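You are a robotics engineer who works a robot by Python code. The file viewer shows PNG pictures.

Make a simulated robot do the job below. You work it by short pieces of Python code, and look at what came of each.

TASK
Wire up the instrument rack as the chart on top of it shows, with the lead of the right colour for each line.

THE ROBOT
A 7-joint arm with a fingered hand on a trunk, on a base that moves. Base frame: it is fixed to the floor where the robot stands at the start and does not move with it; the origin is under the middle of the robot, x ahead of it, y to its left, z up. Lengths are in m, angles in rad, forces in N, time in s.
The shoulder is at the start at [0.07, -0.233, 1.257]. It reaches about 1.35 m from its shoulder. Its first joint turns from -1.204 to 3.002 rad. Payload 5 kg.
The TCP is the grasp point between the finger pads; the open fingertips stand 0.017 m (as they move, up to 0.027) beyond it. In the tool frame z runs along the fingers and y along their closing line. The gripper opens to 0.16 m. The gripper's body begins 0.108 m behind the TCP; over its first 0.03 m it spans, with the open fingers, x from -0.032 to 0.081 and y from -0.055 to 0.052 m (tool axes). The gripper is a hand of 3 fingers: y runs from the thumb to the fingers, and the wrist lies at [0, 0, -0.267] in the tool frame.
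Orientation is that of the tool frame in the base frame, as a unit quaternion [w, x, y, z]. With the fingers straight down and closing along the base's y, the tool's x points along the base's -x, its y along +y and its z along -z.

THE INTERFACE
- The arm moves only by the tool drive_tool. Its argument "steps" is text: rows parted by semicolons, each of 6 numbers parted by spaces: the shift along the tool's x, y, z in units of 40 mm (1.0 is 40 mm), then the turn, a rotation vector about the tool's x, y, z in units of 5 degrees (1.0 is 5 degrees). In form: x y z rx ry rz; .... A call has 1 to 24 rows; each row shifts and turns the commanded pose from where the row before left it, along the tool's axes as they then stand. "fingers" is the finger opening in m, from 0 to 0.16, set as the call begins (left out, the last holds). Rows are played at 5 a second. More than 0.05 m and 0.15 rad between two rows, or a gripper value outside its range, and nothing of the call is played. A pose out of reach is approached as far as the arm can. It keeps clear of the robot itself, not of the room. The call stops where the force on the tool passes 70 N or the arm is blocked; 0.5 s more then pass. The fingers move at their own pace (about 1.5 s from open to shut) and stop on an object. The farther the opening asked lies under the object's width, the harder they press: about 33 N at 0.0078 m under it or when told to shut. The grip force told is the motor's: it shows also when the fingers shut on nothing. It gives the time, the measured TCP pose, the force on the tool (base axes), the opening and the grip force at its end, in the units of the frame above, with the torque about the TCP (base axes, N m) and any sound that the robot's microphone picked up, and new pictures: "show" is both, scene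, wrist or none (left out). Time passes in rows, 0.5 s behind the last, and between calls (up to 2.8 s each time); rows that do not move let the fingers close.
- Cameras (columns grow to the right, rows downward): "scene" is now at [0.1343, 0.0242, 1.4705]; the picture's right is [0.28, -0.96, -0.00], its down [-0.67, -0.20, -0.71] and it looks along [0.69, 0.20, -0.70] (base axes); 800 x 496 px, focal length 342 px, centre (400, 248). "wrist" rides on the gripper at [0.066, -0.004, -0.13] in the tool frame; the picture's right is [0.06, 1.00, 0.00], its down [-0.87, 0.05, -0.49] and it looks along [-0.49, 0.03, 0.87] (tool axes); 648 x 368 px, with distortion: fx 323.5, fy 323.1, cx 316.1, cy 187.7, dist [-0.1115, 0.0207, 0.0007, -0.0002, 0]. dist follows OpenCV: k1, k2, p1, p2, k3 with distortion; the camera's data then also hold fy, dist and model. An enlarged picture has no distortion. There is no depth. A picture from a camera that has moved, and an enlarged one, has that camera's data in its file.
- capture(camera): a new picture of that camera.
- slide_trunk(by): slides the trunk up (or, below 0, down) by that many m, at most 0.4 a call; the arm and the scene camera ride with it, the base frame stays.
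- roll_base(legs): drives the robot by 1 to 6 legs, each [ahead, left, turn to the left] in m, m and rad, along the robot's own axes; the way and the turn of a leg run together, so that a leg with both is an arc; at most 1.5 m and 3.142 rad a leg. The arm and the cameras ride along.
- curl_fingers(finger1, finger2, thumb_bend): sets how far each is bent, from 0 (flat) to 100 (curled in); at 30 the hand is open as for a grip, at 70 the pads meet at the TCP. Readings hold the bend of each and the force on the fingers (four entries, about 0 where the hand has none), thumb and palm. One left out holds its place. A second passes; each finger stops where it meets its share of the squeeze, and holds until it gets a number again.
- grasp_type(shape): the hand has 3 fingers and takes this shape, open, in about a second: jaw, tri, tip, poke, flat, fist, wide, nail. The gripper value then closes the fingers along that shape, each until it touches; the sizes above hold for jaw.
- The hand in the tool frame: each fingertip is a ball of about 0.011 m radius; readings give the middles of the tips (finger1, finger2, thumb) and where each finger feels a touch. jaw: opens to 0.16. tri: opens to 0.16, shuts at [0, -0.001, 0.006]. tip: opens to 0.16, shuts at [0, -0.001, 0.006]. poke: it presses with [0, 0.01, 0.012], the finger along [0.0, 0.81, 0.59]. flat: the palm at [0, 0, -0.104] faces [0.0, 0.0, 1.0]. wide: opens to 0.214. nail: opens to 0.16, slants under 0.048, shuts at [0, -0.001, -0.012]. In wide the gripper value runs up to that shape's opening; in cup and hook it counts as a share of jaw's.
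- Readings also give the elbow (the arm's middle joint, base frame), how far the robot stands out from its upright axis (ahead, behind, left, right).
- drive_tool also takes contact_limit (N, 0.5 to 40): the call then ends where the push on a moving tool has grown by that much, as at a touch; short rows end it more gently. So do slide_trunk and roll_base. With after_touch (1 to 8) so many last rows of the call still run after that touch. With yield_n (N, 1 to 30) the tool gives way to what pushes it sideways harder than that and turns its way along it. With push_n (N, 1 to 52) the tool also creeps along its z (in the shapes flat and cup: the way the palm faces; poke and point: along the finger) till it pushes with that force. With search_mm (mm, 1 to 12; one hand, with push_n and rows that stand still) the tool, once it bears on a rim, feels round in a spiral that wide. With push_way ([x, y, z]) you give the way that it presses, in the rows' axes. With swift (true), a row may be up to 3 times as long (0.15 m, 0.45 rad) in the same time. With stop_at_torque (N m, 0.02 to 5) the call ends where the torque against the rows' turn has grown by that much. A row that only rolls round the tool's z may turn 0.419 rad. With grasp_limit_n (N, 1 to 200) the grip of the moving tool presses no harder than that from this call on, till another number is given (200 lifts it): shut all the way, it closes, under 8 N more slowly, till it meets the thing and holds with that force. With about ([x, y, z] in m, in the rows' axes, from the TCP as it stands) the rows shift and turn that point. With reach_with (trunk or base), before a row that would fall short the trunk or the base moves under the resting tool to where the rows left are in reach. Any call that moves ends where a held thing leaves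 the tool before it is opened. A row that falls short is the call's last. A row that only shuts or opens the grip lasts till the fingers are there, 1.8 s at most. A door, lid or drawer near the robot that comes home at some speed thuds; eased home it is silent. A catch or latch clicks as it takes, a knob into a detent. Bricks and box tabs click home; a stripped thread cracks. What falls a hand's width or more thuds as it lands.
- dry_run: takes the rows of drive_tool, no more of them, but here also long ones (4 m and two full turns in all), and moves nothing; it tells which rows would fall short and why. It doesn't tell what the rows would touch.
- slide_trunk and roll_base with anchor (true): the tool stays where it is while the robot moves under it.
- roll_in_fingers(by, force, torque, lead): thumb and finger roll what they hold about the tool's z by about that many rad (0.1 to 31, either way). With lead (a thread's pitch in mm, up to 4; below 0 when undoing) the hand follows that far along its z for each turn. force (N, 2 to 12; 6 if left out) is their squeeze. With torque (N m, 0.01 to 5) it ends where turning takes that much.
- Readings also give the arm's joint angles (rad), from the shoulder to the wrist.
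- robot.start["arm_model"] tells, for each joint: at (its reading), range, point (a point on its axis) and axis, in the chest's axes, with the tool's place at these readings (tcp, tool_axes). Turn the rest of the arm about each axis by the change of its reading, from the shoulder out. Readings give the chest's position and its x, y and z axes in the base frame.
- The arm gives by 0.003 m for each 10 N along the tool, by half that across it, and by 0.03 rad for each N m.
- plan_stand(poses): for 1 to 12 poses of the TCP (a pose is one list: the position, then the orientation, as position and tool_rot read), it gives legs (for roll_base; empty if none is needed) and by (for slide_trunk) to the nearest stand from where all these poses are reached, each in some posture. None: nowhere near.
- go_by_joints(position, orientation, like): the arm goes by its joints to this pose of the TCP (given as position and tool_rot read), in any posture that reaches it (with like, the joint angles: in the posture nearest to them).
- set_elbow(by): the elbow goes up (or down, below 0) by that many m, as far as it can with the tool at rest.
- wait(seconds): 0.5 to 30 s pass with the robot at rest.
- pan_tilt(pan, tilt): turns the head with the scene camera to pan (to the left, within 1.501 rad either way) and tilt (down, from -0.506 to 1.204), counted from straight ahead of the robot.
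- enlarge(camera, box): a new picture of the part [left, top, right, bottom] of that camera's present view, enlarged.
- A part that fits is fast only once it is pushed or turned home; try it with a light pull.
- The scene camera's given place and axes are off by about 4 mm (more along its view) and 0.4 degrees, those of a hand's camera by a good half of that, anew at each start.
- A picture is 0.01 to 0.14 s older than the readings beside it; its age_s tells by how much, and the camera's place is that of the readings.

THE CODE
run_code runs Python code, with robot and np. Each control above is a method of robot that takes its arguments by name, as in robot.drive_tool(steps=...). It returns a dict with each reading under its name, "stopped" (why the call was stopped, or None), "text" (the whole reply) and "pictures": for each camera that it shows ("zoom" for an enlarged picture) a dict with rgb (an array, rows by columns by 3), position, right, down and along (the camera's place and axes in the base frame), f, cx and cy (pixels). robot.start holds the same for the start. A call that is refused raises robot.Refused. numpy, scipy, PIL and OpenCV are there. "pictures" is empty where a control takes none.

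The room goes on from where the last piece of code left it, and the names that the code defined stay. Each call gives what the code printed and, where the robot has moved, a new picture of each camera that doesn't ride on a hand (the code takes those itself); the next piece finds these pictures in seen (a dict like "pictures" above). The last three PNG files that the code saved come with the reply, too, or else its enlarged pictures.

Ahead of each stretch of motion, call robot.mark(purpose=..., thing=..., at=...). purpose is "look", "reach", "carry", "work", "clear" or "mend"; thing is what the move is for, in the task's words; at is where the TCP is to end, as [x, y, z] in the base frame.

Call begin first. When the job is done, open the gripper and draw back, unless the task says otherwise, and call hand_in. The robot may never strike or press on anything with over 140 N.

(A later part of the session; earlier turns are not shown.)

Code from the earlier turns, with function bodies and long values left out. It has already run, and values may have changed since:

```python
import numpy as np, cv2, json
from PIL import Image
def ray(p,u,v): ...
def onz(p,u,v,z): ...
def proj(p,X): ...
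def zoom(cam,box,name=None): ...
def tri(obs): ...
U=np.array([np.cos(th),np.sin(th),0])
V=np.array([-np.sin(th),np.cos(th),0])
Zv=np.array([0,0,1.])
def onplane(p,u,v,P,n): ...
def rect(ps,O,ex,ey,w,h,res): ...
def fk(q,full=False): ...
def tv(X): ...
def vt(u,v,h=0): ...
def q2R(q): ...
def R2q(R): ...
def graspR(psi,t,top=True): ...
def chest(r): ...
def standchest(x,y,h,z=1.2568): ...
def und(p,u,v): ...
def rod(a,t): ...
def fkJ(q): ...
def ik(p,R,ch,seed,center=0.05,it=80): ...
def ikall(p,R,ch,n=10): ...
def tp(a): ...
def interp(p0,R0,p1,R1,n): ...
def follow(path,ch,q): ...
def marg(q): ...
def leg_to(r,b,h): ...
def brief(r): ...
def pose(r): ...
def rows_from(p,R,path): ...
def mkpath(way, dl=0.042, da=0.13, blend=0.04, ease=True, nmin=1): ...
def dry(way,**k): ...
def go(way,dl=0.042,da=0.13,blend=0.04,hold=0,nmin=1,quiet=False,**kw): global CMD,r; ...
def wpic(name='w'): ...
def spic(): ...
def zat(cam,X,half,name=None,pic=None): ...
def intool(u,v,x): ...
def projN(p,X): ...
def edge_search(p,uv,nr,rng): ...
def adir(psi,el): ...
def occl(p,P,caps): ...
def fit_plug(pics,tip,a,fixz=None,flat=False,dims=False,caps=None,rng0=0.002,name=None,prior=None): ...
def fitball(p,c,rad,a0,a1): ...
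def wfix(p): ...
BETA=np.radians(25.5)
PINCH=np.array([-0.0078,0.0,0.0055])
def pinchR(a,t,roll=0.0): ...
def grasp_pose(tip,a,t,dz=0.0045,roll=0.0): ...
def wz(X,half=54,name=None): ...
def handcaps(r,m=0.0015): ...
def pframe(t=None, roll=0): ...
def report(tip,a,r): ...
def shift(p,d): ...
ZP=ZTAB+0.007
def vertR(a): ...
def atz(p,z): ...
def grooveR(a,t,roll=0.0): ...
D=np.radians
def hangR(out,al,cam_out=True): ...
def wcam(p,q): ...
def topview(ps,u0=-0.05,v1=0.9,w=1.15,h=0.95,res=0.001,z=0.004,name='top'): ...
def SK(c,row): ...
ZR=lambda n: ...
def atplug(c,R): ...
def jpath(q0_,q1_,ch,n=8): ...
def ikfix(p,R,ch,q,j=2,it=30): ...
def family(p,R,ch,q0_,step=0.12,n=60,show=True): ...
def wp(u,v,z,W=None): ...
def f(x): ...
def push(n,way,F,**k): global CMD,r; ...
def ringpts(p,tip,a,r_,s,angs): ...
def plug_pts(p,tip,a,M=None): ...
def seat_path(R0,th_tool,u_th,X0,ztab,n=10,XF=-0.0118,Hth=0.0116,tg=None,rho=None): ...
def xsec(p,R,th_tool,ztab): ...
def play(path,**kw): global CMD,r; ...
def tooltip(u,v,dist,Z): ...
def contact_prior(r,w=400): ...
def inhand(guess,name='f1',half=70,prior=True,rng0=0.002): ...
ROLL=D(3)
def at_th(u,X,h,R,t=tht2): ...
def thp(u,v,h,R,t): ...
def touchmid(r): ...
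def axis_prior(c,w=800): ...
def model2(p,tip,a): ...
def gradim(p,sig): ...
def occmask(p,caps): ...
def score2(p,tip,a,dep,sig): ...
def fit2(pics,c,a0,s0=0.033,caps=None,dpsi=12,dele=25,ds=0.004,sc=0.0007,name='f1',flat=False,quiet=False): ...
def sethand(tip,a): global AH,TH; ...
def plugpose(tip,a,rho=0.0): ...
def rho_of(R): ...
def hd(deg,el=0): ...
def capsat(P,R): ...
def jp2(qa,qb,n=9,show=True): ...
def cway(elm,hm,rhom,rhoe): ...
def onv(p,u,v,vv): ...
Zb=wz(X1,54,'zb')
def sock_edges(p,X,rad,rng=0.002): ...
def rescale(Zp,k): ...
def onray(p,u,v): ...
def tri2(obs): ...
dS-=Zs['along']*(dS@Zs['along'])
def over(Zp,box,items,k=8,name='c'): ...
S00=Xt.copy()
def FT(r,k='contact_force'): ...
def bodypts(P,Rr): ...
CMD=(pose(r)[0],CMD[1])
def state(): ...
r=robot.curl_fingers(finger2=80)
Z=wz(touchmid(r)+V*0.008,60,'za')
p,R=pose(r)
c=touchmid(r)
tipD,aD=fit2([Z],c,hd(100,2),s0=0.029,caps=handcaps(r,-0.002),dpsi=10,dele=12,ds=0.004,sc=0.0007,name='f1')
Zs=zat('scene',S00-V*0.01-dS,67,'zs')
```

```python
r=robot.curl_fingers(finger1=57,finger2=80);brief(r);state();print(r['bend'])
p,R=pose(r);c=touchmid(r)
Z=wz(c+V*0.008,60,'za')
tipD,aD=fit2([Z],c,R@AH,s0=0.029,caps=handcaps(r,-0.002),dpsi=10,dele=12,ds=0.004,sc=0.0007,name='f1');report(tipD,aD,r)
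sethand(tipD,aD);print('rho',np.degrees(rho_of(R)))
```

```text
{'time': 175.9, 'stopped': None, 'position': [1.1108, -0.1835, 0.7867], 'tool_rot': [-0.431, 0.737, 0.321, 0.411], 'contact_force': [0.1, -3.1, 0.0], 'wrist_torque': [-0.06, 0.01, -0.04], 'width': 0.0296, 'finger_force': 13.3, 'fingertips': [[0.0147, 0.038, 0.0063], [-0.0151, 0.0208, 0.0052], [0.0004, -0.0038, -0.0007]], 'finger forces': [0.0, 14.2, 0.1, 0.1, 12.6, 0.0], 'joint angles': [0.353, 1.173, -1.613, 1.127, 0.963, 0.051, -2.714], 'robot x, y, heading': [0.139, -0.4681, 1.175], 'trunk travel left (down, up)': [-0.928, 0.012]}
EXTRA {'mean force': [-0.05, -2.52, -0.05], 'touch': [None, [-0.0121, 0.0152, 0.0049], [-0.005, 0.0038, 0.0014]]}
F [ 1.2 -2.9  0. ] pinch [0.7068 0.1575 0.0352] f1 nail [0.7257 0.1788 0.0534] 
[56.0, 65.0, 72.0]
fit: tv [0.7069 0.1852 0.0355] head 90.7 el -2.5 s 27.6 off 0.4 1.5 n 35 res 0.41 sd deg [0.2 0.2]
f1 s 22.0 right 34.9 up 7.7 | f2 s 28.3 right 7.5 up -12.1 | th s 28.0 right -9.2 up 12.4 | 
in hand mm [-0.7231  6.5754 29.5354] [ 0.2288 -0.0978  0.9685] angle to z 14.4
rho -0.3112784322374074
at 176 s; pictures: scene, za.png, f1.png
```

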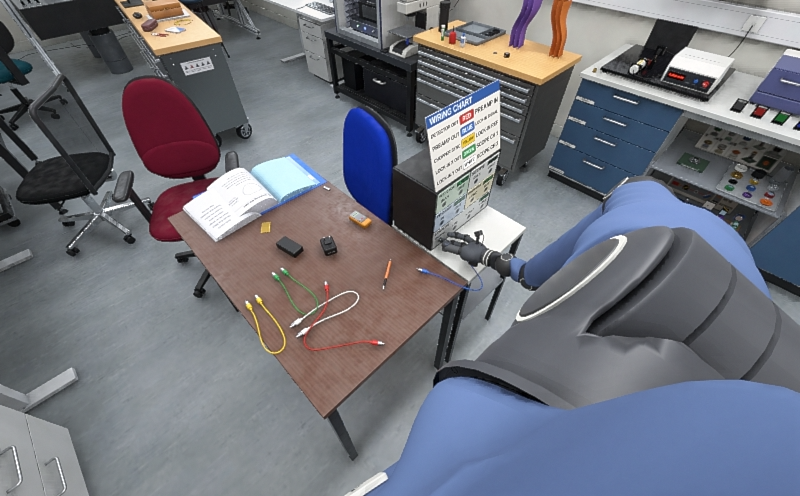

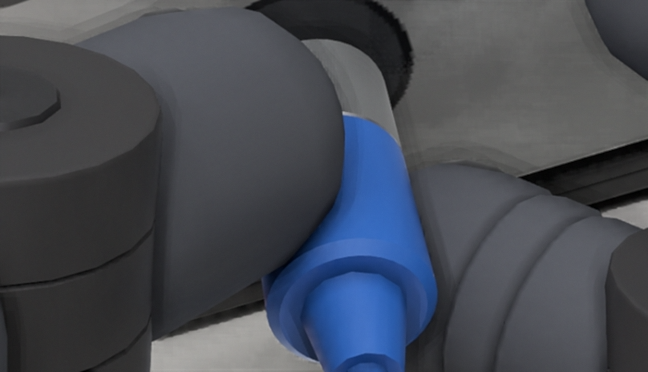

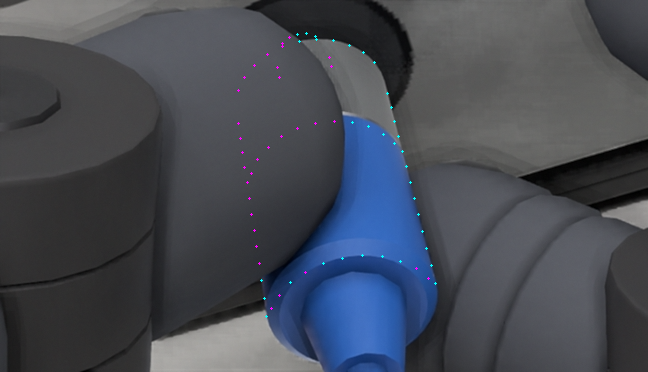

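```python
play([(CMD[0]-U*0.0012-Zv*0.0022,CMD[1])]);state()
push(3,V,14,search_mm=3);state();print(r['text'][:400])
p,R=pose(r);c=touchmid(r)
Z=wz(c+V*0.008,60,'za')
tipD,aD=fit2([Z],c,R@AH,s0=0.028,caps=handcaps(r,-0.002),dpsi=10,dele=12,ds=0.004,sc=0.0007,name='f1');report(tipD,aD,r)
Zs=zat('scene',S00-V*0.01-dS,67,'zs');over(Zs,(350,205,450,285),[])
```

```text
{'time': 176.4, 'stopped': None, 'position': [1.1099, -0.1819, 0.7853], 'tool_rot': [-0.431, 0.737, 0.321, 0.411], 'contact_force': [0.8, -2.5, 0.3], 'wrist_torque': [-0.03, 0.0, -0.08], 'width': 0.029, 'finger_force': 15.7, 'fingertips': [[0.0147, 0.038, 0.0063], [-0.0151, 0.0208, 0.0052], [0.0004, -0.0028, -0.0039]], 'finger forces': [0.1, 17.1, 0.0, 0.0, 14.9, 0.1], 'joint angles': [0.351, 1.168, -1.611, 1.122, 0.963, 0.051, -2.714], 'robot x, y, heading': [0.1391, -0.4681, 1.175], 'trunk travel left (down, up)': [-0.928, 0.012]}
EXTRA {'touch': [None, [-0.0123, 0.0159, 0.0041], [-0.0054, 0.0053, -0.0014]], "joints allow a turn about the tool's z of": [6.283, -0.349]}
F [ 1.6 -2.1  0.3] pinch [0.7063 0.1568 0.0337] f1 nail [0.7243 0.1799 0.052 ] 
{'time': 190.6, 'stopped': 'stopped in row 3: it sank and bears again, or is held from two sides; the commanded pose is now the measured one', 'position': [1.1099, -0.1725, 0.7837], 'tool_rot': [-0.397, 0.782, 0.264, 0.402], 'contact_force': [-1.3, -3.6, 1.8], 'wrist_torque': [-0.02, -0.01, -0.28], 'width': 0.0259, 'finger_force': 21.5, 'fingertips': [[0.0157, 0.0386, 0.0062], [-0.0151, 0.0245, 0.0078], [-0.0002, 0.0026, -0.0069]], 'finger forces': [7.4, 16.5, 0.0, 0.0, 18.1, 0.0], 'joint angles': [0.363, 1.208, -1.571, 1.253, 0.84, -0.101, -2.7], 'robot x, y, heading': [0.1392, -0.468, 1.177], 'trunk travel left (down, up)': [-0.928, 0.012]}
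EXTRA {'mean force': [-3.57, -5.82, 0.6], 'touch': [[0.0211, 0.0389, 0.0182], [-0.0123, 0.0188, 0.0037], [-0.005, 0.007, 0.0025]], "joints allow a turn about the tool's z of": [6.283, -0.349], 'the tool went since the first touch': [-0.0002, 0.0088, 0.0001], 'heard': 'snap', 'stopped in row 3': 'it sank and bears again, or is held from two sides; the commanded pose is now the measured one'}
F [ 0.1 -3.8  1.8] pinch [0.7042 0.165  0.0306] f1 nail [0.7238 0.1856 0.0475] 
time: 190.6
position: [1.1099, -0.1725, 0.7837]
tool_rot: [-0.397, 0.782, 0.264, 0.402]
contact_force: [-1.3, -3.6, 1.8]
mean force: [-3.57, -5.82, 0.6]
wrist_torque: [-0.02, -0.01, -0.28]
width: 0.0259
finger_force: 21.5
shape: fingers
bend: [56.0, 63.0, 74.0]
finger forces: [7.4, 16.5, 0.0, 0.0, 18.1, 0.0]
fingertips: [[0.0157, 0.0386, 0.0062], [-0.0151, 0.0245, 0.0078], [-0.0002, 0.0026, -0.006
fit: tv [0.7067 0.193  0.033 ] head 88.2 el 4.1 s 28.2 off 1.6 0.4 n 34 res 0.37 sd deg [0.1 0.3]
f1 s 23.3 right 32.6 up 8.1 | f2 s 29.1 right 6.0 up -12.2 | th s 31.6 right -7.5 up 14.8 |
at 191 s; pictures: scene, f1.png, zs.png, c.png
```

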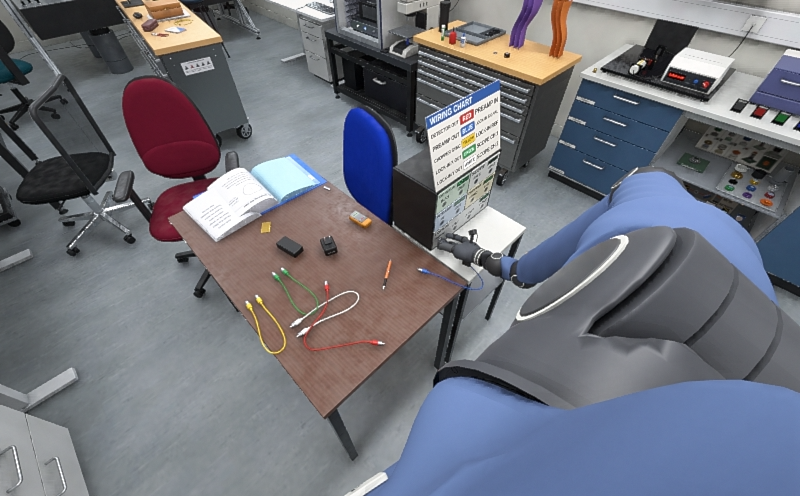

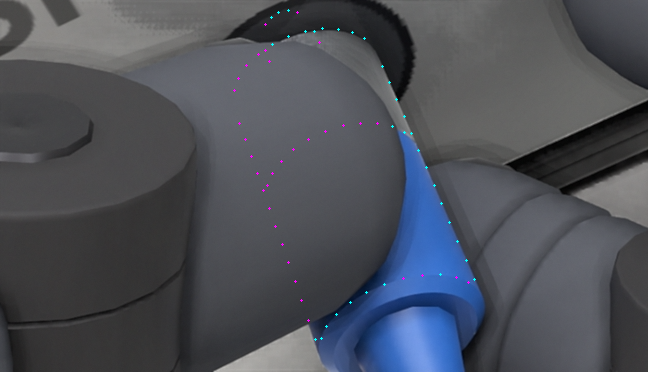

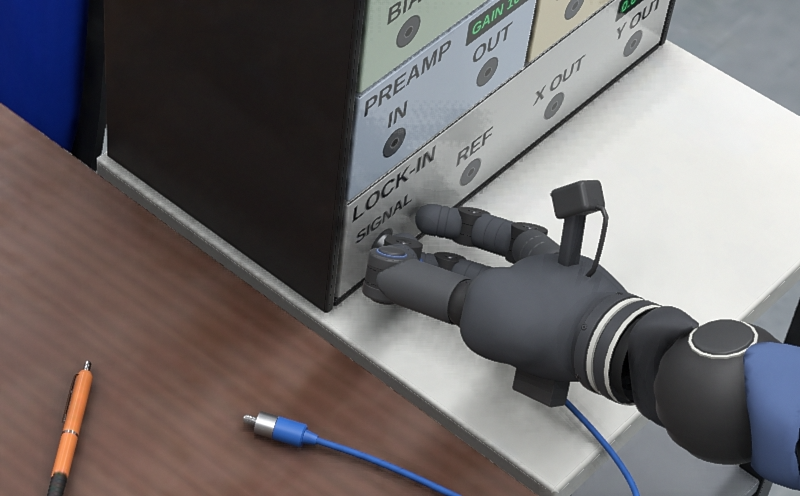

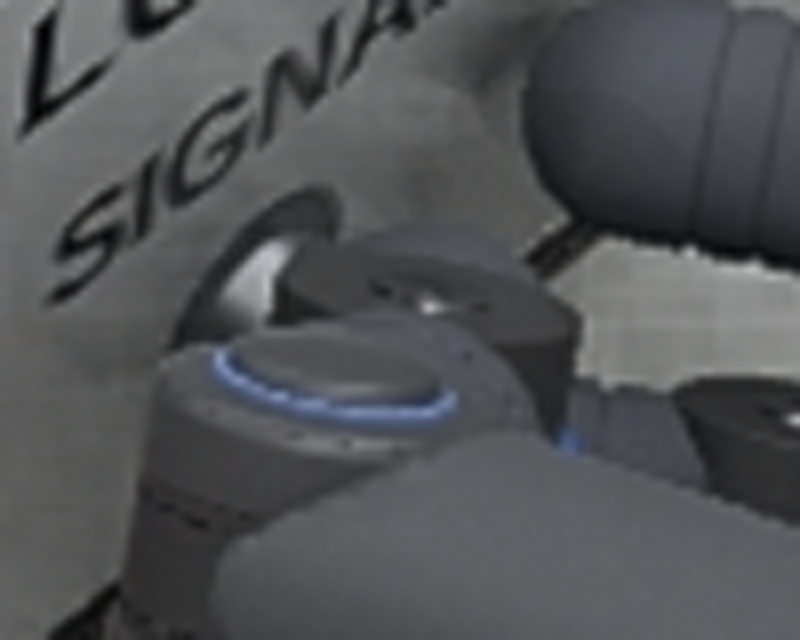

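```python
CMD=pose(r)
go([(CMD[0]-V*0.004,CMD[1])],dl=0.0015,contact_limit=9,hold=1);state()
p,R=pose(r);c=touchmid(r)
Z=wz(c+V*0.008,60,'za')
```

```text
{'time': 192.1, 'stopped': None, 'position': [1.1102, -0.1736, 0.7846], 'tool_rot': [-0.399, 0.78, 0.266, 0.402], 'contact_force': [2.5, 4.4, 0.4], 'wrist_torque': [0.05, -0.02, 0.05], 'width': 0.0256, 'finger_force': 17.0, 'fingertips': [[0.0157, 0.0397, 0.0047], [-0.0151, 0.0245, 0.0078], [-0.0002, 0.0026, -0.0069]], 'finger forces': [0.1, 16.6, 0.0, 0.0, 17.0, 0.0], 'joint angles': [0.361, 1.208, -1.571, 1.25, 0.846, -0.093, -2.702], 'robot x, y, heading': [0.1391, -0.4681, 1.177], 'trunk travel left (down, up)': [-0.928, 0.012]}
EXTRA {'touch': [None, [-0.0125, 0.0189, 0.0047], [-0.005, 0.0084, 0.001]], "joints allow a turn about the tool's z of": [6.283, -0.349]}
err mm [1.7139 2.6418 0.9   ] deg [ 0.178  -0.1226  0.3318]
F [0.8 5.  0.4] pinch [0.7055 0.1637 0.0312] f1 nail [0.7244 0.1849 0.0485]
at 192 s; pictures: scene, za.png
```

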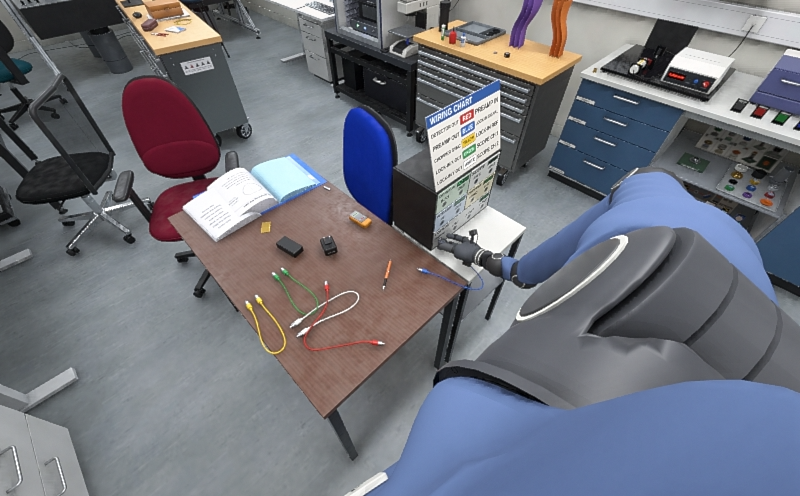

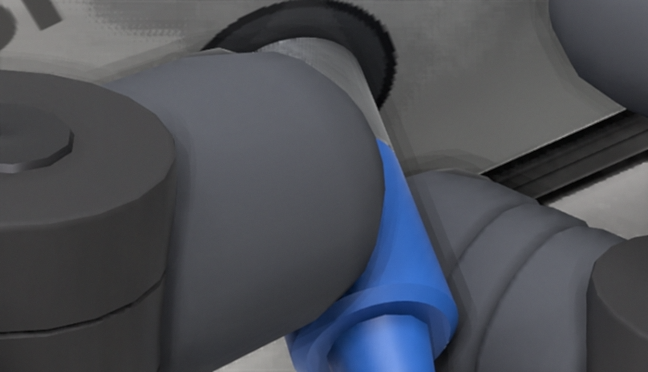

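```python
C=capsat(*pose(r));print('min h caps %.3f'%min(min(tv(a)[2],tv(b)[2])-cc for a,b,cc in C))
P0,R0=pose(r)
way=[(P0-V*0.008+U*0.006,R0),(P0-V*0.03+U*0.016+Zv*0.004,R0),(P0-V*0.06+U*0.02+Zv*0.03,R0)]
robot.mark(purpose='clear',thing='blue plug in LOCK-IN SIGNAL',at=[float(x) for x in way[-1][0]])
r=robot.curl_fingers(thumb_bend=58);brief(r);state()
CMD=(pose(r)[0],CMD[1])
go(way,dl=0.015,blend=0.006,contact_limit=6)
w=wpic('w');Zc=wz(S00-V*0.012,60,'za');Zs=zat('scene',S00-V*0.01-dS,67,'zs')
```

```text
min h caps 0.004
{'time': 193.4, 'stopped': None, 'position': [1.1088, -0.1793, 0.7842], 'tool_rot': [-0.398, 0.781, 0.267, 0.401], 'contact_force': [-1.4, -7.7, -1.4], 'wrist_torque': [0.12, -0.03, 0.11], 'width': 0.0539, 'finger_force': 3.9, 'fingertips': [[0.0154, 0.0386, 0.0067], [-0.0152, 0.025, 0.008], [-0.0006, -0.0278, -0.0011]], 'finger forces': [0.0, 0.5, 0.0, 0.0, 6.7, 0.0], 'joint angles': [0.358, 1.211, -1.573, 1.253, 0.85, -0.091, -2.702], 'robot x, y, heading': [0.139, -0.4682, 1.175], 'trunk travel left (down, up)': [-0.928, 0.012]}
EXTRA {'mean force': [0.54, -1.62, -0.69], 'touch': [None, [-0.0102, 0.0171, 0.0048], [0.0074, -0.0284, 0.0137]]}
F [ 1.4 -7.7 -1.4] pinch [0.6933 0.1706 0.0425] f1 nail [0.7251 0.1791 0.0481] 
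{'time': 196.7, 'stopped': None, 'position': [1.1082, -0.2336, 0.8133], 'tool_rot': [-0.4, 0.778, 0.269, 0.402], 'contact_force': [0.8, 0.1, 0.7], 'wrist_torque': [0.0, -0.02, 0.0], 'width': 0.0639, 'finger_force': 0.2, 'fingertips': [[0.0154, 0.0386, 0.0067], [-0.0151, 0.024, 0.0085], [0.0006, -0.0373, 0.0049]], 'finger forces': [0.0, 0.0, 0.0, 0.0, 0.0, 0.1], 'joint angles': [0.298, 1.293, -1.58, 1.328, 0.92, -0.086, -2.702], 'robot x, y, heading': [0.1391, -0.4681, 1.175], 'trunk travel left (down, up)': [-0.928, 0.012]}
EXTRA {"joints allow a turn about the tool's z of": [5.934, -0.349]}
err mm [ 0.4996  3.1961 -1.3   ] deg [ 0.0426 -0.1989  0.3753]
at 197 s; pictures: scene, w.png, za.png, zs.png
```

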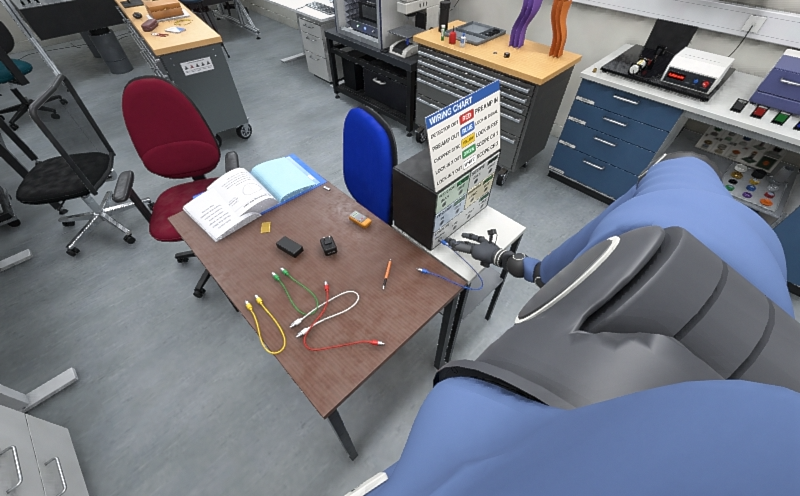

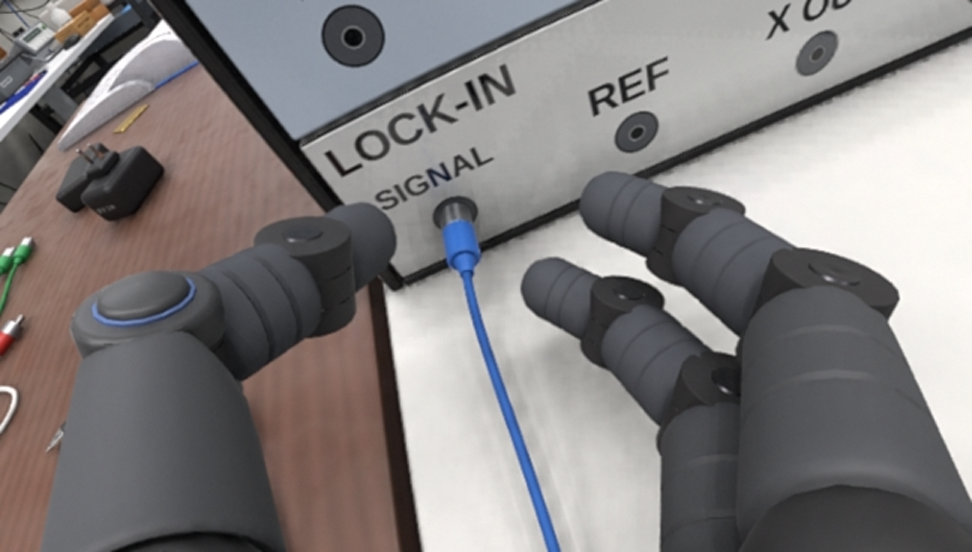

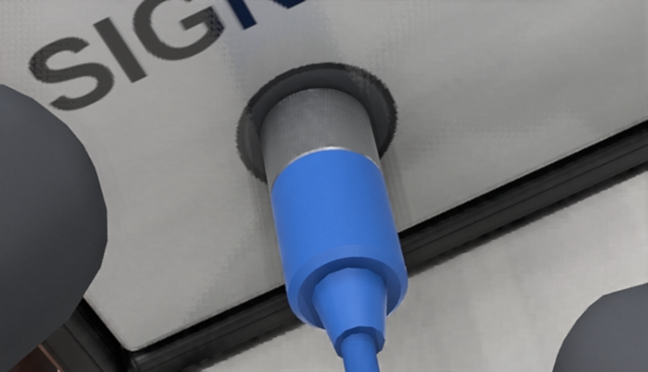

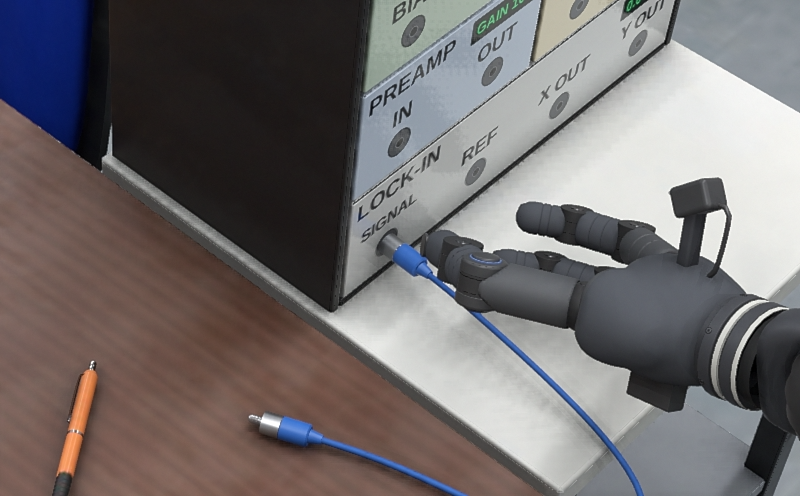

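```python
Wn=wfix(w);VP=0.181
obsS={}
for key,(uu,vv) in {(0,1):(353,36),(1,0):(636,131),(2,0):(817,53)}.items():
    X=onv(Wn,*und(Wn,uu/1.5,vv/1.5),VP);Zk=wz(X,54);Xs,rad,n,res=sock_edges(Zk,X,0.0104,0.002);print(key,tv(Xs),round(rad,5),n,res);obsS[key]=(Zk,projN(Zk,Xs)[0])
Xs,rad,n,res=sock_edges(Zc,onv(Zc,317,128,VP),0.0104,0.001);print((0,0),tv(Xs),rad,n,res)
print('tri c1r0',tv(tri2([(Zb,*projN(Zb,Zb['sock'])[0]),(obsS[(1,0)][0],*obsS[(1,0)][1])])[0]))
tL,aL=fit2([Zc],Xs-V*0.02,V,s0=0.03,dpsi=4,dele=4,ds=0.004,sc=0.0004,name='f1')
for key,(uu,vv) in {(0,0):(388,243),(0,1):(399,142),(1,0):(476,171),(2,0):(560,105),(3,0):(639,42),(1,1):(492,71),(0,2):(413,32)}.items():
    Xq,rad,n,res=sock_edges(Zs,onv(Zs,uu,vv,VP),0.0104,0.002);print('scene',key,tv(Xq),round(rad,5),n)
```

```text
(0, 1) [0.7062 0.181  0.1216] 0.01037 48 0.010536422164055675
(1, 0) [0.795  0.181  0.0337] 0.01036 48 0.034101061441774334
(2, 0) [0.8837 0.181  0.0339] 0.01038 48 0.023224127609312514
(0, 0) [0.7066 0.181  0.0335] 0.010373037920450887 36 0.02994165565023063
tri c1r0 [0.7896 0.1679 0.0442]
fit: tv [0.7068 0.1888 0.0333] head 86.7 el -2.2 s 27.7 off -1.5 0.9 n 55 res 0.40 sd deg [0.2 0.3]
scene (0, 0) [0.6903 0.181  0.0388] 0.01055 28
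scene (0, 1) [0.6902 0.181  0.1288] 0.01044 38
scene (1, 0) [0.7797 0.181  0.0389] 0.01054 47
scene (2, 0) [0.8695 0.181  0.0387] 0.01042 41
scene (3, 0) [0.9591 0.181  0.0385] 0.01045 42
scene (1, 1) [0.7798 0.181  0.1283] 0.01053 46
scene (0, 2) [0.6905 0.181  0.2183] 0.01052 48
at 197 s; pictures: f1.png
```

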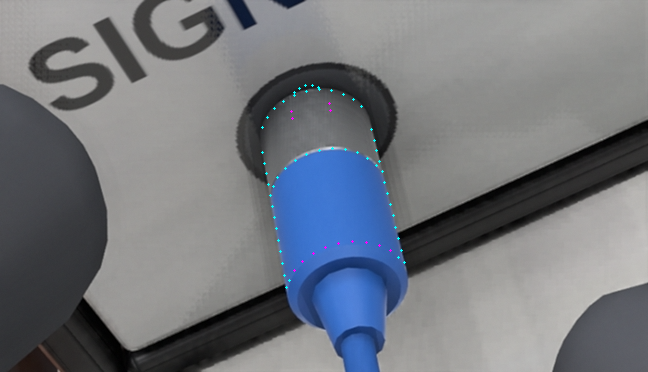

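```python
VP=0.181
def SK(c,row): return vt(0.706+0.09*c,VP,0.0338+0.09*row)
def pp(tip,a,t=D(71),roll=D(3),s=0.036):
    a=np.array(a,float);R=pinchR(a,t,roll);return tip-a*s-R@PINCH,R
def hangpose(c,al,mode):
    # mode 'in': camera towards cord/stand (AH_x<0); 'out': camera away
    a=-Zv;out=-V;z=a*np.cos(al)-out*np.sin(al);e1=-(out*np.cos(al)+a*np.sin(al)) if mode=='in' else (out*np.cos(al)+a*np.sin(al))
    n=np.cross(z,e1);x=e1*np.cos(BETA)-n*np.sin(BETA);R=np.column_stack([x,np.cross(z,x),z]);return c-R@PINCH,R
poses={'yel':pp(vt(0.07,0.46,.012),hd(85)),'grn':pp(vt(0.2,0.5,.012),hd(90)),'red':pp(vt(0.25,0.33,.012),hd(90)),'wht':pp(vt(0.09,0.245,.012),hd(180)),'blB':pp(vt(0.565,0.14,.012),hd(125)),
 'lift':pp(vt(0.15,0.35,.52),hd(90,-20)),'c0r1':pp(SK(0,1),V),'c1r0':pp(SK(1,0),V),'c3r0':pp(SK(3,0),V),'c3r2':pp(SK(3,2),V),
 'h0in':hangpose(vt(0.705,-0.03,-0.25),D(18),'in'),'h3in':hangpose(vt(0.975,-0.03,-0.28),D(18),'in'),'h0out':hangpose(vt(0.705,-0.03,-0.25),D(18),'out'),'h3out':hangpose(vt(0.975,-0.03,-0.28),D(18),'out')}
QN=np.array([-0.1,0.5,0.3,1.4,0,0,1.8])
def rate(ub,vb,hdg,z,keys=None,show=False):
    b=vt(ub,vb);chs=standchest(b[0],b[1],tp(hdg),z);o={}
    for k,(P,Rr) in poses.items():
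        if keys and k not in keys:continue
        sd=QN.copy()
        if k.endswith('out'):sd[6]=-1.2
        q,e=ik(P,Rr,chs,sd,center=0.05,it=70);o[k]=(q,e)
        if show:print('   ',k,q.round(2),'%.3f m %.2f'%(e,marg(q)),tv(chs[1]@fkJ(q)[3][3]+chs[0]).round(2))
    print((ub,vb,hdg,z),' '.join('%s %s'%(k,'%.2f'%marg(q) if e<0.003 else 'X') for k,(q,e) in o.items()));return o
for ub in (-0.107,0.1,0.3):
    for z in (1.537,1.35,1.2):rate(ub,-0.452,88,z)
```

```text
(-0.107, -0.452, 88, 1.537) yel 0.54 grn 0.63 red 0.71 wht 0.61 blB 0.85 lift X c0r1 0.81 c1r0 0.90 c3r0 X c3r2 0.68 h0in 0.72 h3in X h0out 0.73 h3out X
(-0.107, -0.452, 88, 1.35) yel 0.62 grn 0.70 red 0.58 wht 0.59 blB 0.66 lift X c0r1 0.63 c1r0 0.73 c3r0 0.69 c3r2 0.57 h0in 0.54 h3in X h0out 0.74 h3out X
(-0.107, -0.452, 88, 1.2) yel 0.58 grn 0.64 red 0.35 wht 0.56 blB 0.49 lift X c0r1 0.50 c1r0 0.56 c3r0 0.60 c3r2 0.45 h0in 0.37 h3in 0.49 h0out 0.47 h3out 0.63
(0.1, -0.452, 88, 1.537) yel 0.37 grn 0.50 red 0.60 wht 0.63 blB 0.79 lift 0.22 c0r1 0.70 c1r0 0.79 c3r0 0.94 c3r2 0.74 h0in 0.87 h3in 0.23 h0out 0.88 h3out 0.26
(0.1, -0.452, 88, 1.35) yel 0.45 grn 0.58 red 0.57 wht 0.60 blB 0.64 lift X c0r1 0.44 c1r0 0.72 c3r0 0.73 c3r2 0.54 h0in 0.54 h3in 0.60 h0out 0.66 h3out 0.76
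(0.1, -0.452, 88, 1.2) yel 0.43 grn 0.61 red 0.34 wht 0.58 blB 0.45 lift X c0r1 0.26 c1r0 0.51 c3r0 0.57 c3r2 0.44 h0in 0.36 h3in 0.41 h0out 0.51 h3out 0.56
(0.3, -0.452, 88, 1.537) yel 0.09 grn 0.31 red 0.44 wht 0.66 blB 0.77 lift X c0r1 0.56 c1r0 0.70 c3r0 0.78 c3r2 0.70 h0in 0.75 h3in 0.90 h0out 0.84 h3out 0.98
(0.3, -0.452, 88, 1.35) yel 0.22 grn 0.42 red 0.48 wht 0.62 blB 0.45 lift X c0r1 0.22 c1r0 0.45 c3r0 0.69 c3r2 0.44 h0in 0.62 h3in 0.59 h0out 0.62 h3out 0.70
(0.3, -0.452, 88, 1.2) yel 0.19 grn 0.44 red 0.41 wht 0.58 blB 0.20 lift X c0r1 0.01 c1r0 0.21 c3r0 0.48 c3r2 0.31 h0in 0.26 h3in 0.38 h0out 0.33 h3out 0.54
at 197 s; pictures: none, as the robot has not moved
```

```python
pts={'pile':(0.12,0.33,0.53),'mid':(0.42,0.15,0.53),'corner':(0.65,0.03,0.53),'c1':(0.8,0.0,0.5),'c3':(0.98,0.0,0.5)}
def best(P,Rr,chs):
    b=-1
    for sd in (QN,np.array([0.3,0.9,-0.8,2.0,0.5,0,2.2]),np.array([-0.5,0.3,0.6,2.1,-0.6,0,1.5])):
        q,e=ik(P,Rr,chs,sd,center=0.05,it=45)
        if e<0.003 and q[6]>0 and abs(q[5])<1.35:b=max(b,marg(q))
    return b
for ub,vb in ((-0.107,-0.452),(0.1,-0.6)):
    b=vt(ub,vb);chs=standchest(b[0],b[1],tp(88),1.537);print(ub,vb)
    for nm,pt in pts.items():
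        print(' ',nm,' | '.join('h%d: '%h_+' '.join('%.2f'%best(*pp(vt(*pt),hd(h_,el)),chs) for el in (20,0,-30)) for h_ in (60,90,130)))
```

```text
-0.107 -0.452
  pile h60: 0.32 0.05 -1.00 | h90: 0.20 0.12 -1.00 | h130: 0.41 0.34 0.08
  mid h60: 0.02 -1.00 -1.00 | h90: 0.14 0.03 -1.00 | h130: 0.53 0.44 0.36
  corner h60: 0.17 0.09 -1.00 | h90: 0.44 0.36 0.14 | h130: 0.39 0.35 0.42
  c1 h60: 0.46 0.39 0.02 | h90: 0.58 0.37 0.28 | h130: -1.00 0.65 0.52
  c3 h60: 0.78 0.52 0.22 | h90: 0.58 0.45 0.52 | h130: -1.00 -1.00 -1.00
0.1 -0.6
  pile h60: 0.12 0.00 -1.00 | h90: 0.59 0.53 -1.00 | h130: 0.64 0.59 0.07
  mid h60: 0.23 -1.00 -1.00 | h90: 0.16 0.08 -1.00 | h130: 0.44 0.36 0.20
  corner h60: 0.08 -1.00 -1.00 | h90: 0.20 0.11 -1.00 | h130: 0.60 0.46 0.44
  c1 h60: 0.23 0.15 -1.00 | h90: 0.44 0.35 0.15 | h130: 0.56 0.39 0.61
  c3 h60: 0.51 0.46 -1.00 | h90: 0.74 0.48 0.23 | h130: 0.61 0.35 0.68
at 197 s; pictures: none, as the robot has not moved
```

```python
Zp=zat('scene',vt(0.16,0.32,0),110,'zs')
```

```text
at 197 s; pictures: zs.png
```

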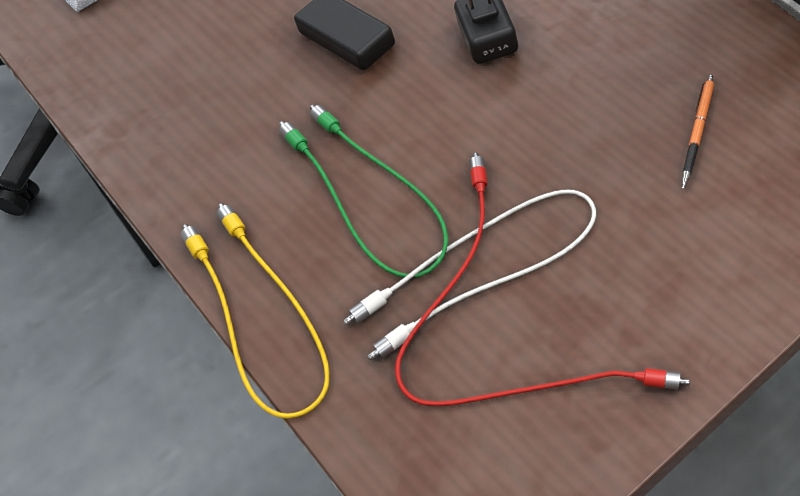

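```python
Zp2=dict(Zp,position=Zp['position']+dS)
im=np.ascontiguousarray(rect([Zp2],vt(-0.03,0.58,0.005),U,-V,0.5,0.6,0.0006))
for k in np.arange(0,0.47,0.05):
    x=int((k+0.03)/0.0006);cv2.line(im,(x,0),(x,im.shape[0]),(0,255,255),1);cv2.putText(im,'%.2f'%k,(x+2,im.shape[0]-4),0,0.4,(0,255,255))
for k in np.arange(0,0.58,0.05):
    y=int((0.58-k)/0.0006);cv2.line(im,(0,y),(im.shape[1],y),(0,255,255),1);cv2.putText(im,'%.2f'%k,(2,y-2),0,0.4,(0,255,255))
Image.fromarray(im).save('top.png')
for nm,(t_,b_) in {'Y1':((184,226),(205,259)),'Y2':((220,205),(243,238)),'G1':((282,123),(306,151)),'G2':((311,105),(339,132)),'R1':((476,152),(481,192)),'W1':((344,322),(391,291)),'W2':((368,357),(415,325)),'R2':((689,382),(637,376))}.items():
    A_=onz(Zp2,*t_,ZP);B_=onz(Zp2,*b_,ZP);d=A_-B_;print(nm,tv(A_),'%.0f'%np.degrees(np.arctan2(d@V,d@U)),round(np.linalg.norm(d),4))
```

```text
Y1 [0.0348 0.4805 0.007 ] 85 0.0466
Y2 [0.0708 0.4777 0.007 ] 86 0.0484
G1 [0.1646 0.5221 0.007 ] 88 0.0473
G2 [0.1977 0.5214 0.007 ] 92 0.0496
R1 [0.2815 0.3552 0.007 ] 59 0.0485
W1 [0.0867 0.2881 0.007 ] 176 0.0475
W2 [0.0829 0.2444 0.007 ] 176 0.047
R2 [0.2654 0.0301 0.007 ] -52 0.0453
at 197 s; pictures: top.png
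```

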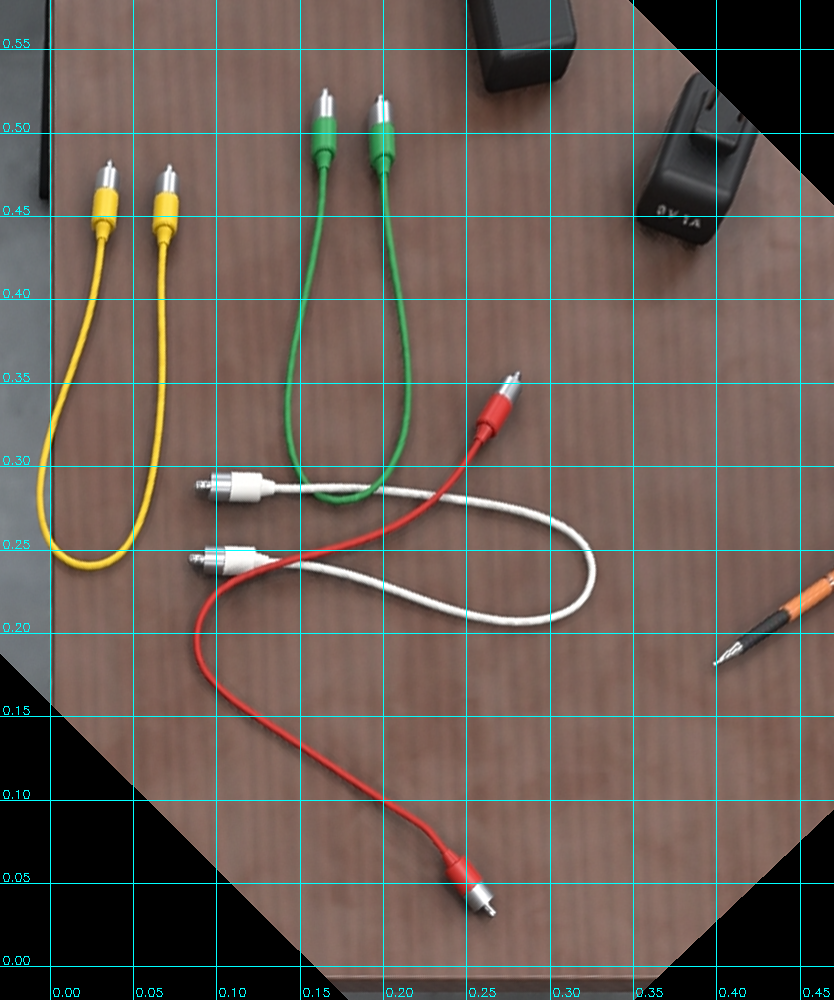

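```python
ch=chest(r);qn=np.array(r['joint angles'])
tipY=vt(0.0708,0.4777,0.007);aY=hd(86)
SG=0.037;TB=D(70)
pg,Rg=grasp_pose(tipY,aY,TB,dz=0.005,roll=ROLL)
Ph=(pg+Zv*0.07-aY*0.02,Rg)
Pv=(vt(0.70,0.0,0.22),CMD[1])
qa=follow(mkpath([CMD,Pv],0.03),ch,qn)[-1][0];print(qa)
qb,e=ik(*Ph,ch,QN);print(qb,e,marg(qb))
def jp3(qa,qb,n=9):
    for k in np.linspace(0,1,n):
        p,R,J,pts=fkJ(qa+(qb-qa)*k);p=ch[1]@p+ch[0];R=ch[1]@R
        print('  tcp',tv(p).round(3),'z',(R[:,2]@np.column_stack([U,V,Zv])).round(2),'x',(R[:,0]@np.column_stack([U,V,Zv])).round(2),'wrist',tv(ch[1]@pts[5]+ch[0]).round(2),'elbow',tv(ch[1]@pts[3]+ch[0]).round(2))
jp3(qa,qb)
fam=family(*Ph,ch,qb)
```

```text
[ 0.0621  1.5909 -1.4803  1.7295  1.062  -0.1366 -2.7912]
[ 0.092   0.1956 -0.5046  1.5029  0.4236 -0.3759  1.4183] 4.62402151493172e-16 0.5969873610731444
  tcp [0.7  0.   0.22] z [ 0.09  0.93 -0.36] x [0.47 0.28 0.84] wrist [ 0.68 -0.25  0.32] elbow [ 0.7  -0.4   0.77]
  tcp [0.614 0.07  0.158] z [ 0.06  0.94 -0.33] x [0.91 0.08 0.41] wrist [ 0.6  -0.18  0.24] elbow [ 0.69 -0.39  0.67]
  tcp [0.525 0.138 0.115] z [ 0.04  0.95 -0.29] x [ 0.97 -0.11 -0.21] wrist [ 0.51 -0.12  0.19] elbow [ 0.66 -0.38  0.58]
  tcp [0.436 0.201 0.088] z [ 0.04  0.96 -0.27] x [ 0.62 -0.24 -0.75] wrist [ 0.43 -0.06  0.16] elbow [ 0.61 -0.37  0.5 ]
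  tcp [0.351 0.259 0.076] z [ 0.04  0.97 -0.26] x [-0.01 -0.26 -0.97] wrist [0.34 0.   0.14] elbow [ 0.56 -0.35  0.42]
  tcp [0.271 0.31  0.073] z [ 0.05  0.97 -0.26] x [-0.64 -0.16 -0.75] wrist [0.26 0.05 0.14] elbow [ 0.49 -0.34  0.36]
  tcp [0.198 0.354 0.077] z [ 0.06  0.96 -0.27] x [-0.98  0.01 -0.2 ] wrist [0.18 0.1  0.15] elbow [ 0.41 -0.33  0.31]
  tcp [0.13  0.39  0.084] z [ 0.06  0.95 -0.3 ] x [-0.87  0.2   0.44] wrist [0.11 0.14 0.16] elbow [ 0.32 -0.32  0.27]
  tcp [0.064 0.418 0.091] z [ 0.05  0.94 -0.34] x [-0.36  0.33  0.87] wrist [0.05 0.17 0.18] elbow [ 0.23 -0.31  0.25]
  -0.54 [ 1.3694  0.201  -2.7684  1.5051  0.3932 -1.2789  3.5435] [0.2539 0.1419 0.6532]
  -0.27 [ 1.3143  0.2722 -2.6829  1.4896  0.587  -1.2396  3.2709] [0.2894 0.125  0.6268]
  -0.00 [ 1.2363  0.35   -2.5536  1.4728  0.7416 -1.1759  3.0035] [0.3265 0.0997 0.5924]
  0.19 [ 1.1317  0.4286 -2.3739  1.4601  0.8399 -1.0882  2.7557] [0.3618 0.0645 0.5509]
  0.41 [ 1.0023  0.4951 -2.1539  1.4543  0.8806 -0.9859  2.539 ] [0.3897 0.0209 0.5054]
  0.59 [ 0.8554  0.5381 -1.9104  1.4547  0.8776 -0.8802  2.3512] [ 0.406  -0.0279  0.459 ]
  0.62 [ 0.6994  0.5518 -1.656   1.4593  0.8448 -0.7771  2.1829] [ 0.4093 -0.0794  0.4135]
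  0.68 [ 0.5426  0.5341 -1.3984  1.4667  0.7898 -0.6783  2.024 ] [ 0.3988 -0.1323  0.3698]
  0.75 [ 0.3933  0.4837 -1.143   1.4759  0.7152 -0.5845  1.8664] [ 0.3738 -0.1853  0.3287]
  0.80 [ 0.2598  0.4003 -0.8945  1.4861  0.6214 -0.4973  1.7044] [ 0.3329 -0.2365  0.292 ]
  0.69 [ 0.1497  0.2862 -0.6565  1.4965  0.5086 -0.4199  1.5352] [ 0.2759 -0.2825  0.2625]
  0.55 [ 0.0682  0.1467 -0.4305  1.5059  0.3786 -0.3567  1.3587] [ 0.2047 -0.3189  0.2434]
  0.39 [ 0.0185 -0.0099 -0.214   1.513   0.2358 -0.3121  1.1771] [ 0.1238 -0.3415  0.2374]
  0.23 [ 0.0018 -0.1743 -0.0014  1.5169  0.0857 -0.2886  0.9934] [ 0.0397 -0.3474  0.2457]
  0.06 [ 0.0198 -0.3368  0.2147  1.5172 -0.065  -0.2872  0.8114] [-0.0404 -0.3363  0.2675]
  -0.09 [ 0.0745 -0.487   0.4416  1.514  -0.2094 -0.3063  0.6354] [-0.11   -0.3101  0.3   ]
  -0.21 [ 0.1662 -0.6145  0.6834  1.5082 -0.3409 -0.3427  0.4699] [-0.1644 -0.273   0.3391]
  -0.31 [ 0.2907 -0.7118  0.9393  1.5008 -0.4558 -0.3914  0.3179] [-0.2023 -0.23    0.3806]
  -0.37 [ 0.4396 -0.776   1.2051  1.4927 -0.554  -0.4482  0.1787] [-0.2251 -0.1849  0.4217]
  -0.41 [ 0.6029 -0.8079  1.4763  1.4846 -0.6383 -0.5112  0.0482] [-0.2352 -0.1395  0.4611]
  -0.41 [ 0.7709 -0.8091  1.7492  1.4765 -0.7117 -0.5809 -0.08  ] [-0.2343 -0.094   0.4993]
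  -0.38 [ 0.9347 -0.78    2.0206  1.4686 -0.7765 -0.6593 -0.2129] [-0.2226 -0.0477  0.5367]
  -0.32 [ 1.085  -0.7197  2.2866  1.4614 -0.8315 -0.7492 -0.3583] [-0.1989 -0.0006  0.5733]
  -0.23 [ 1.2126 -0.6285  2.5414  1.4559 -0.8712 -0.8518 -0.5241] [-0.1613  0.046   0.6082]
  -0.21 [ 1.3103 -0.5113  2.7768  1.4542 -0.8831 -0.9638 -0.7178] [-0.1099  0.0887  0.6388]
  -0.42 [ 1.3764 -0.3804  2.9819  1.4591 -0.8486 -1.0749 -0.9446] [-0.0485  0.1229  0.6626]
at 197 s; pictures: none, as the robot has not moved
```

```python
Pv=(vt(0.66,0.03,0.25),CMD[1]);Pj=(pg+Zv*0.19-aY*0.06+U*0.04,Rg)
qa=follow(mkpath([CMD,Pv],0.03),ch,qn)[-1][0];qb,e=ik(*Pj,ch,np.array([0.3,0.45,-0.95,1.6,0.6,-0.5,1.75]));print(qa,qb,marg(qb));jp3(qa,qb)
way=[(CMD[0]-V*0.04+Zv*0.06,CMD[1]),Pv];d=dry(way)
if 'every row' in d['text']:
    robot.mark(purpose='reach',thing='yellow plug',at=[float(x) for x in pg])
    go(way,fingers=0.016,grasp_limit_n=33)
    r=robot.go_by_joints(position=[float(x) for x in Pj[0]],orientation=[float(x) for x in R2q(Pj[1])],like=[float(x) for x in qb]);brief(r);CMD=Pj
    print((pose(r)[0]-Pj[0])*1e3)
    w=wpic('w')
```

```text
[ 0.1065  1.6238 -1.4537  1.848   1.0039 -0.1951 -2.8568] [ 0.1676  0.4902 -0.7552  1.8112  0.5942 -0.6679  1.5736] 0.7020638126059817
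  tcp [0.66 0.03 0.25] z [ 0.09  0.93 -0.36] x [0.47 0.28 0.84] wrist [ 0.64 -0.22  0.35] elbow [ 0.7  -0.4   0.79]
  tcp [0.589 0.085 0.207] z [ 0.08  0.94 -0.34] x [0.91 0.07 0.4 ] wrist [ 0.57 -0.17  0.3 ] elbow [ 0.7  -0.39  0.71]
  tcp [0.514 0.138 0.177] z [ 0.07  0.95 -0.32] x [ 0.96 -0.15 -0.22] wrist [ 0.49 -0.11  0.26] elbow [ 0.68 -0.38  0.63]
  tcp [0.438 0.188 0.16 ] z [ 0.07  0.95 -0.3 ] x [ 0.59 -0.28 -0.75] wrist [ 0.42 -0.07  0.24] elbow [ 0.65 -0.36  0.56]
  tcp [0.363 0.234 0.154] z [ 0.07  0.95 -0.29] x [-0.04 -0.29 -0.96] wrist [ 0.35 -0.02  0.23] elbow [ 0.61 -0.35  0.49]
  tcp [0.29  0.277 0.157] z [ 0.07  0.95 -0.29] x [-0.66 -0.18 -0.73] wrist [0.27 0.02 0.24] elbow [ 0.57 -0.33  0.43]
  tcp [0.222 0.315 0.169] z [ 0.06  0.95 -0.3 ] x [-0.98  0.01 -0.18] wrist [0.21 0.06 0.25] elbow [ 0.51 -0.31  0.38]
  tcp [0.159 0.349 0.188] z [ 0.06  0.95 -0.32] x [-0.87  0.21  0.45] wrist [0.14 0.1  0.27] elbow [ 0.45 -0.3   0.34]
  tcp [0.101 0.378 0.211] z [ 0.05  0.94 -0.34] x [-0.36  0.33  0.87] wrist [0.09 0.13 0.3 ] elbow [ 0.38 -0.28  0.3 ]
6 rows; dry: every row is in reach
fingertips at the last pose, as now bent (base frame): [[1.067, -0.299, 0.983], [1.04, -0.293, 0.963], [1.001, -0.261, 1.002]]
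{'time': 198.9, 'stopped': None, 'position': [1.0276, -0.2853, 0.9875], 'tool_rot': [-0.4, 0.778, 0.269, 0.402], 'contact_force': [-0.4, -0.1, 0.5], 'wrist_torque': [-0.01, 0.0, 0.01], 'width': 0.0152, 'finger_force': 0.1, 'fingertips': [[0.0152, 0.0181, 0.0058], [-0.0148, 0.0177, 0.0063], [0.0, -0.0197, 0.0053]], 'finger forces': [0.1, 0.0, 0.0, 0.0, 0.0, 0.0], 'joint angles': [0.236, 1.623, -1.574, 1.847, 0.998, -0.187, -2.862], 'robot x, y, heading': [0.139, -0.4681, 1.175], 'trunk travel left (down, up)': [-0.928, 0.012]}
EXTRA {"joints allow a turn about the tool's z of": [5.76, -0.175]}
err mm [ 0.7027  3.1301 -1.9898] deg [ 0.0426 -0.1989  0.3753]
{'time': 206.6, 'stopped': None, 'position': [0.6266, 0.2353, 0.9512], 'tool_rot': [-0.215, 0.586, 0.572, 0.532], 'contact_force': [-0.3, 0.3, 0.6], 'wrist_torque': [0.01, -0.01, -0.04], 'width': 0.0152, 'finger_force': 0.1, 'fingertips': [[0.0152, 0.0181, 0.0058], [-0.0148, 0.0177, 0.0063], [0.0, -0.0197, 0.0053]], 'finger forces': [0.0, 0.0, 0.0, 0.0, 0.0, 0.1], 'joint angles': [0.131, 0.466, -0.696, 1.827, 0.565, -0.656, 1.543], 'robot x, y, heading': [0.1391, -0.4681, 1.175], 'trunk travel left (down, up)': [-0.928, 0.012]}
[-0.473   0.2211  1.0494]
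at 207 s; pictures: scene, w.png
```

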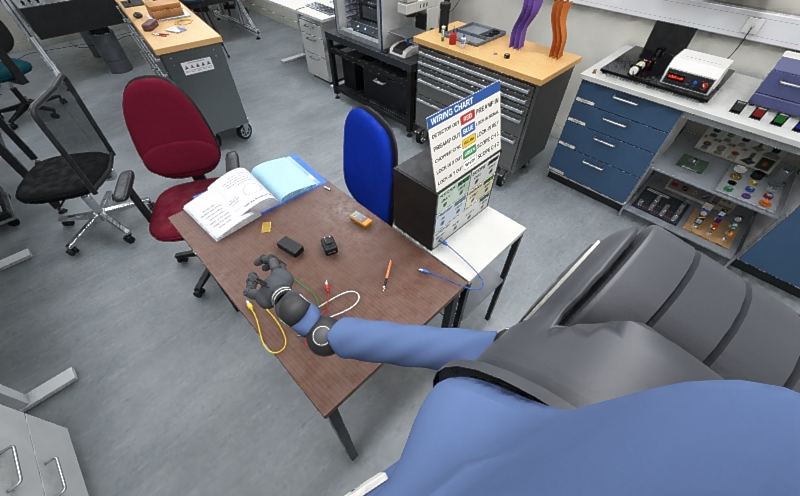

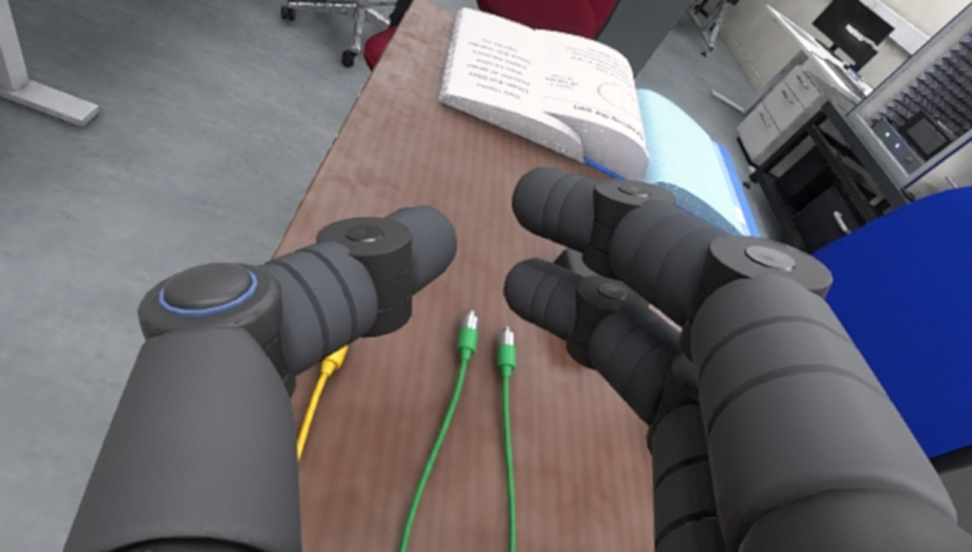

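```python
way=[(pg+Zv*0.016-aY*0.004,Rg)];dry(way)
go(way,dl=0.035,hold=1)
w=wpic('w');Z=wz(tipY-aY*0.024,70,'za')
def fit_table(Z,tip,a,dl=0.004,name='f1'):
    # plug lying on the table: search lateral offset too
    global _c
    c=tip-a*0.03;c[2]=ZP;deps=occmask(Z,handcaps(r,-0.001));best=[];e2=np.cross(a,Zv);psi0=np.arctan2(a[1],a[0]);rs=np.random.RandomState(0)
    X=rs.uniform(-1,1,(1500,3))*[D(10),dl*1.5,dl*1.5]
    un=lambda x:(c+a*x[1]+e2*x[2]+adir(psi0+x[0],0)*0.03,adir(psi0+x[0],0))
    for it,sig in enumerate([6,4,3,2]):
        scs=np.array([score2(Z,*un(x),deps,sig) for x in X]);el_=X[np.argsort(-scs)[:15]];X=np.vstack([el_,el_[rs.randint(0,15,300)]+rs.randn(300,3)*np.array([D(10),dl,dl])*0.15*0.6**it])
    t,aa=un(el_[0])
    t,aa=fit_plug([Z],t,aa,fixz=ZP,flat=True,caps=handcaps(r,-0.001),rng0=0.0006,name=name)
    print('table fit',tv(t),'head %.1f'%np.degrees(np.arctan2(aa@V,aa@U)));return t,aa
tipY,aY=fit_table(Z,tipY,aY);report(tipY,aY,r)
```

```text
6 rows; dry: every row is in reach
fingertips at the last pose, as now bent (base frame): [[0.628, 0.307, 0.794], [0.635, 0.294, 0.768], [0.597, 0.309, 0.767]]
{'time': 209.0, 'stopped': None, 'position': [0.6119, 0.2994, 0.7772], 'tool_rot': [-0.216, 0.586, 0.572, 0.532], 'contact_force': [0.5, 0.3, 0.3], 'wrist_torque': [0.02, 0.0, 0.01], 'width': 0.0152, 'finger_force': 0.1, 'fingertips': [[0.0152, 0.0181, 0.0058], [-0.0148, 0.0177, 0.0063], [0.0, -0.0197, 0.0053]], 'finger forces': [0.1, 0.0, 0.0, 0.0, 0.0, 0.0], 'joint angles': [0.206, 0.298, -0.744, 1.36, 0.532, -0.351, 1.646], 'robot x, y, heading': [0.1391, -0.4681, 1.175], 'trunk travel left (down, up)': [-0.928, 0.012]}
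EXTRA {"joints allow a turn about the tool's z of": [1.92, -6.109]}
err mm [-1.1557 -0.6943  1.0494] deg [ 0.0784  0.0667 -0.0196]
plug tip [0.6402 0.3338 0.7484] psi 65.3 el 0.0 n 53 med res px 0.58 
table fit [0.0784 0.4754 0.0089] head 86.0
f1 s 30.3 right -0.6 up 46.5 | f2 s 39.1 right 10.6 up 20.1 | th s 41.0 right -29.6 up 20.0 |
at 209 s; pictures: scene, w.png, za.png, f1.png
```

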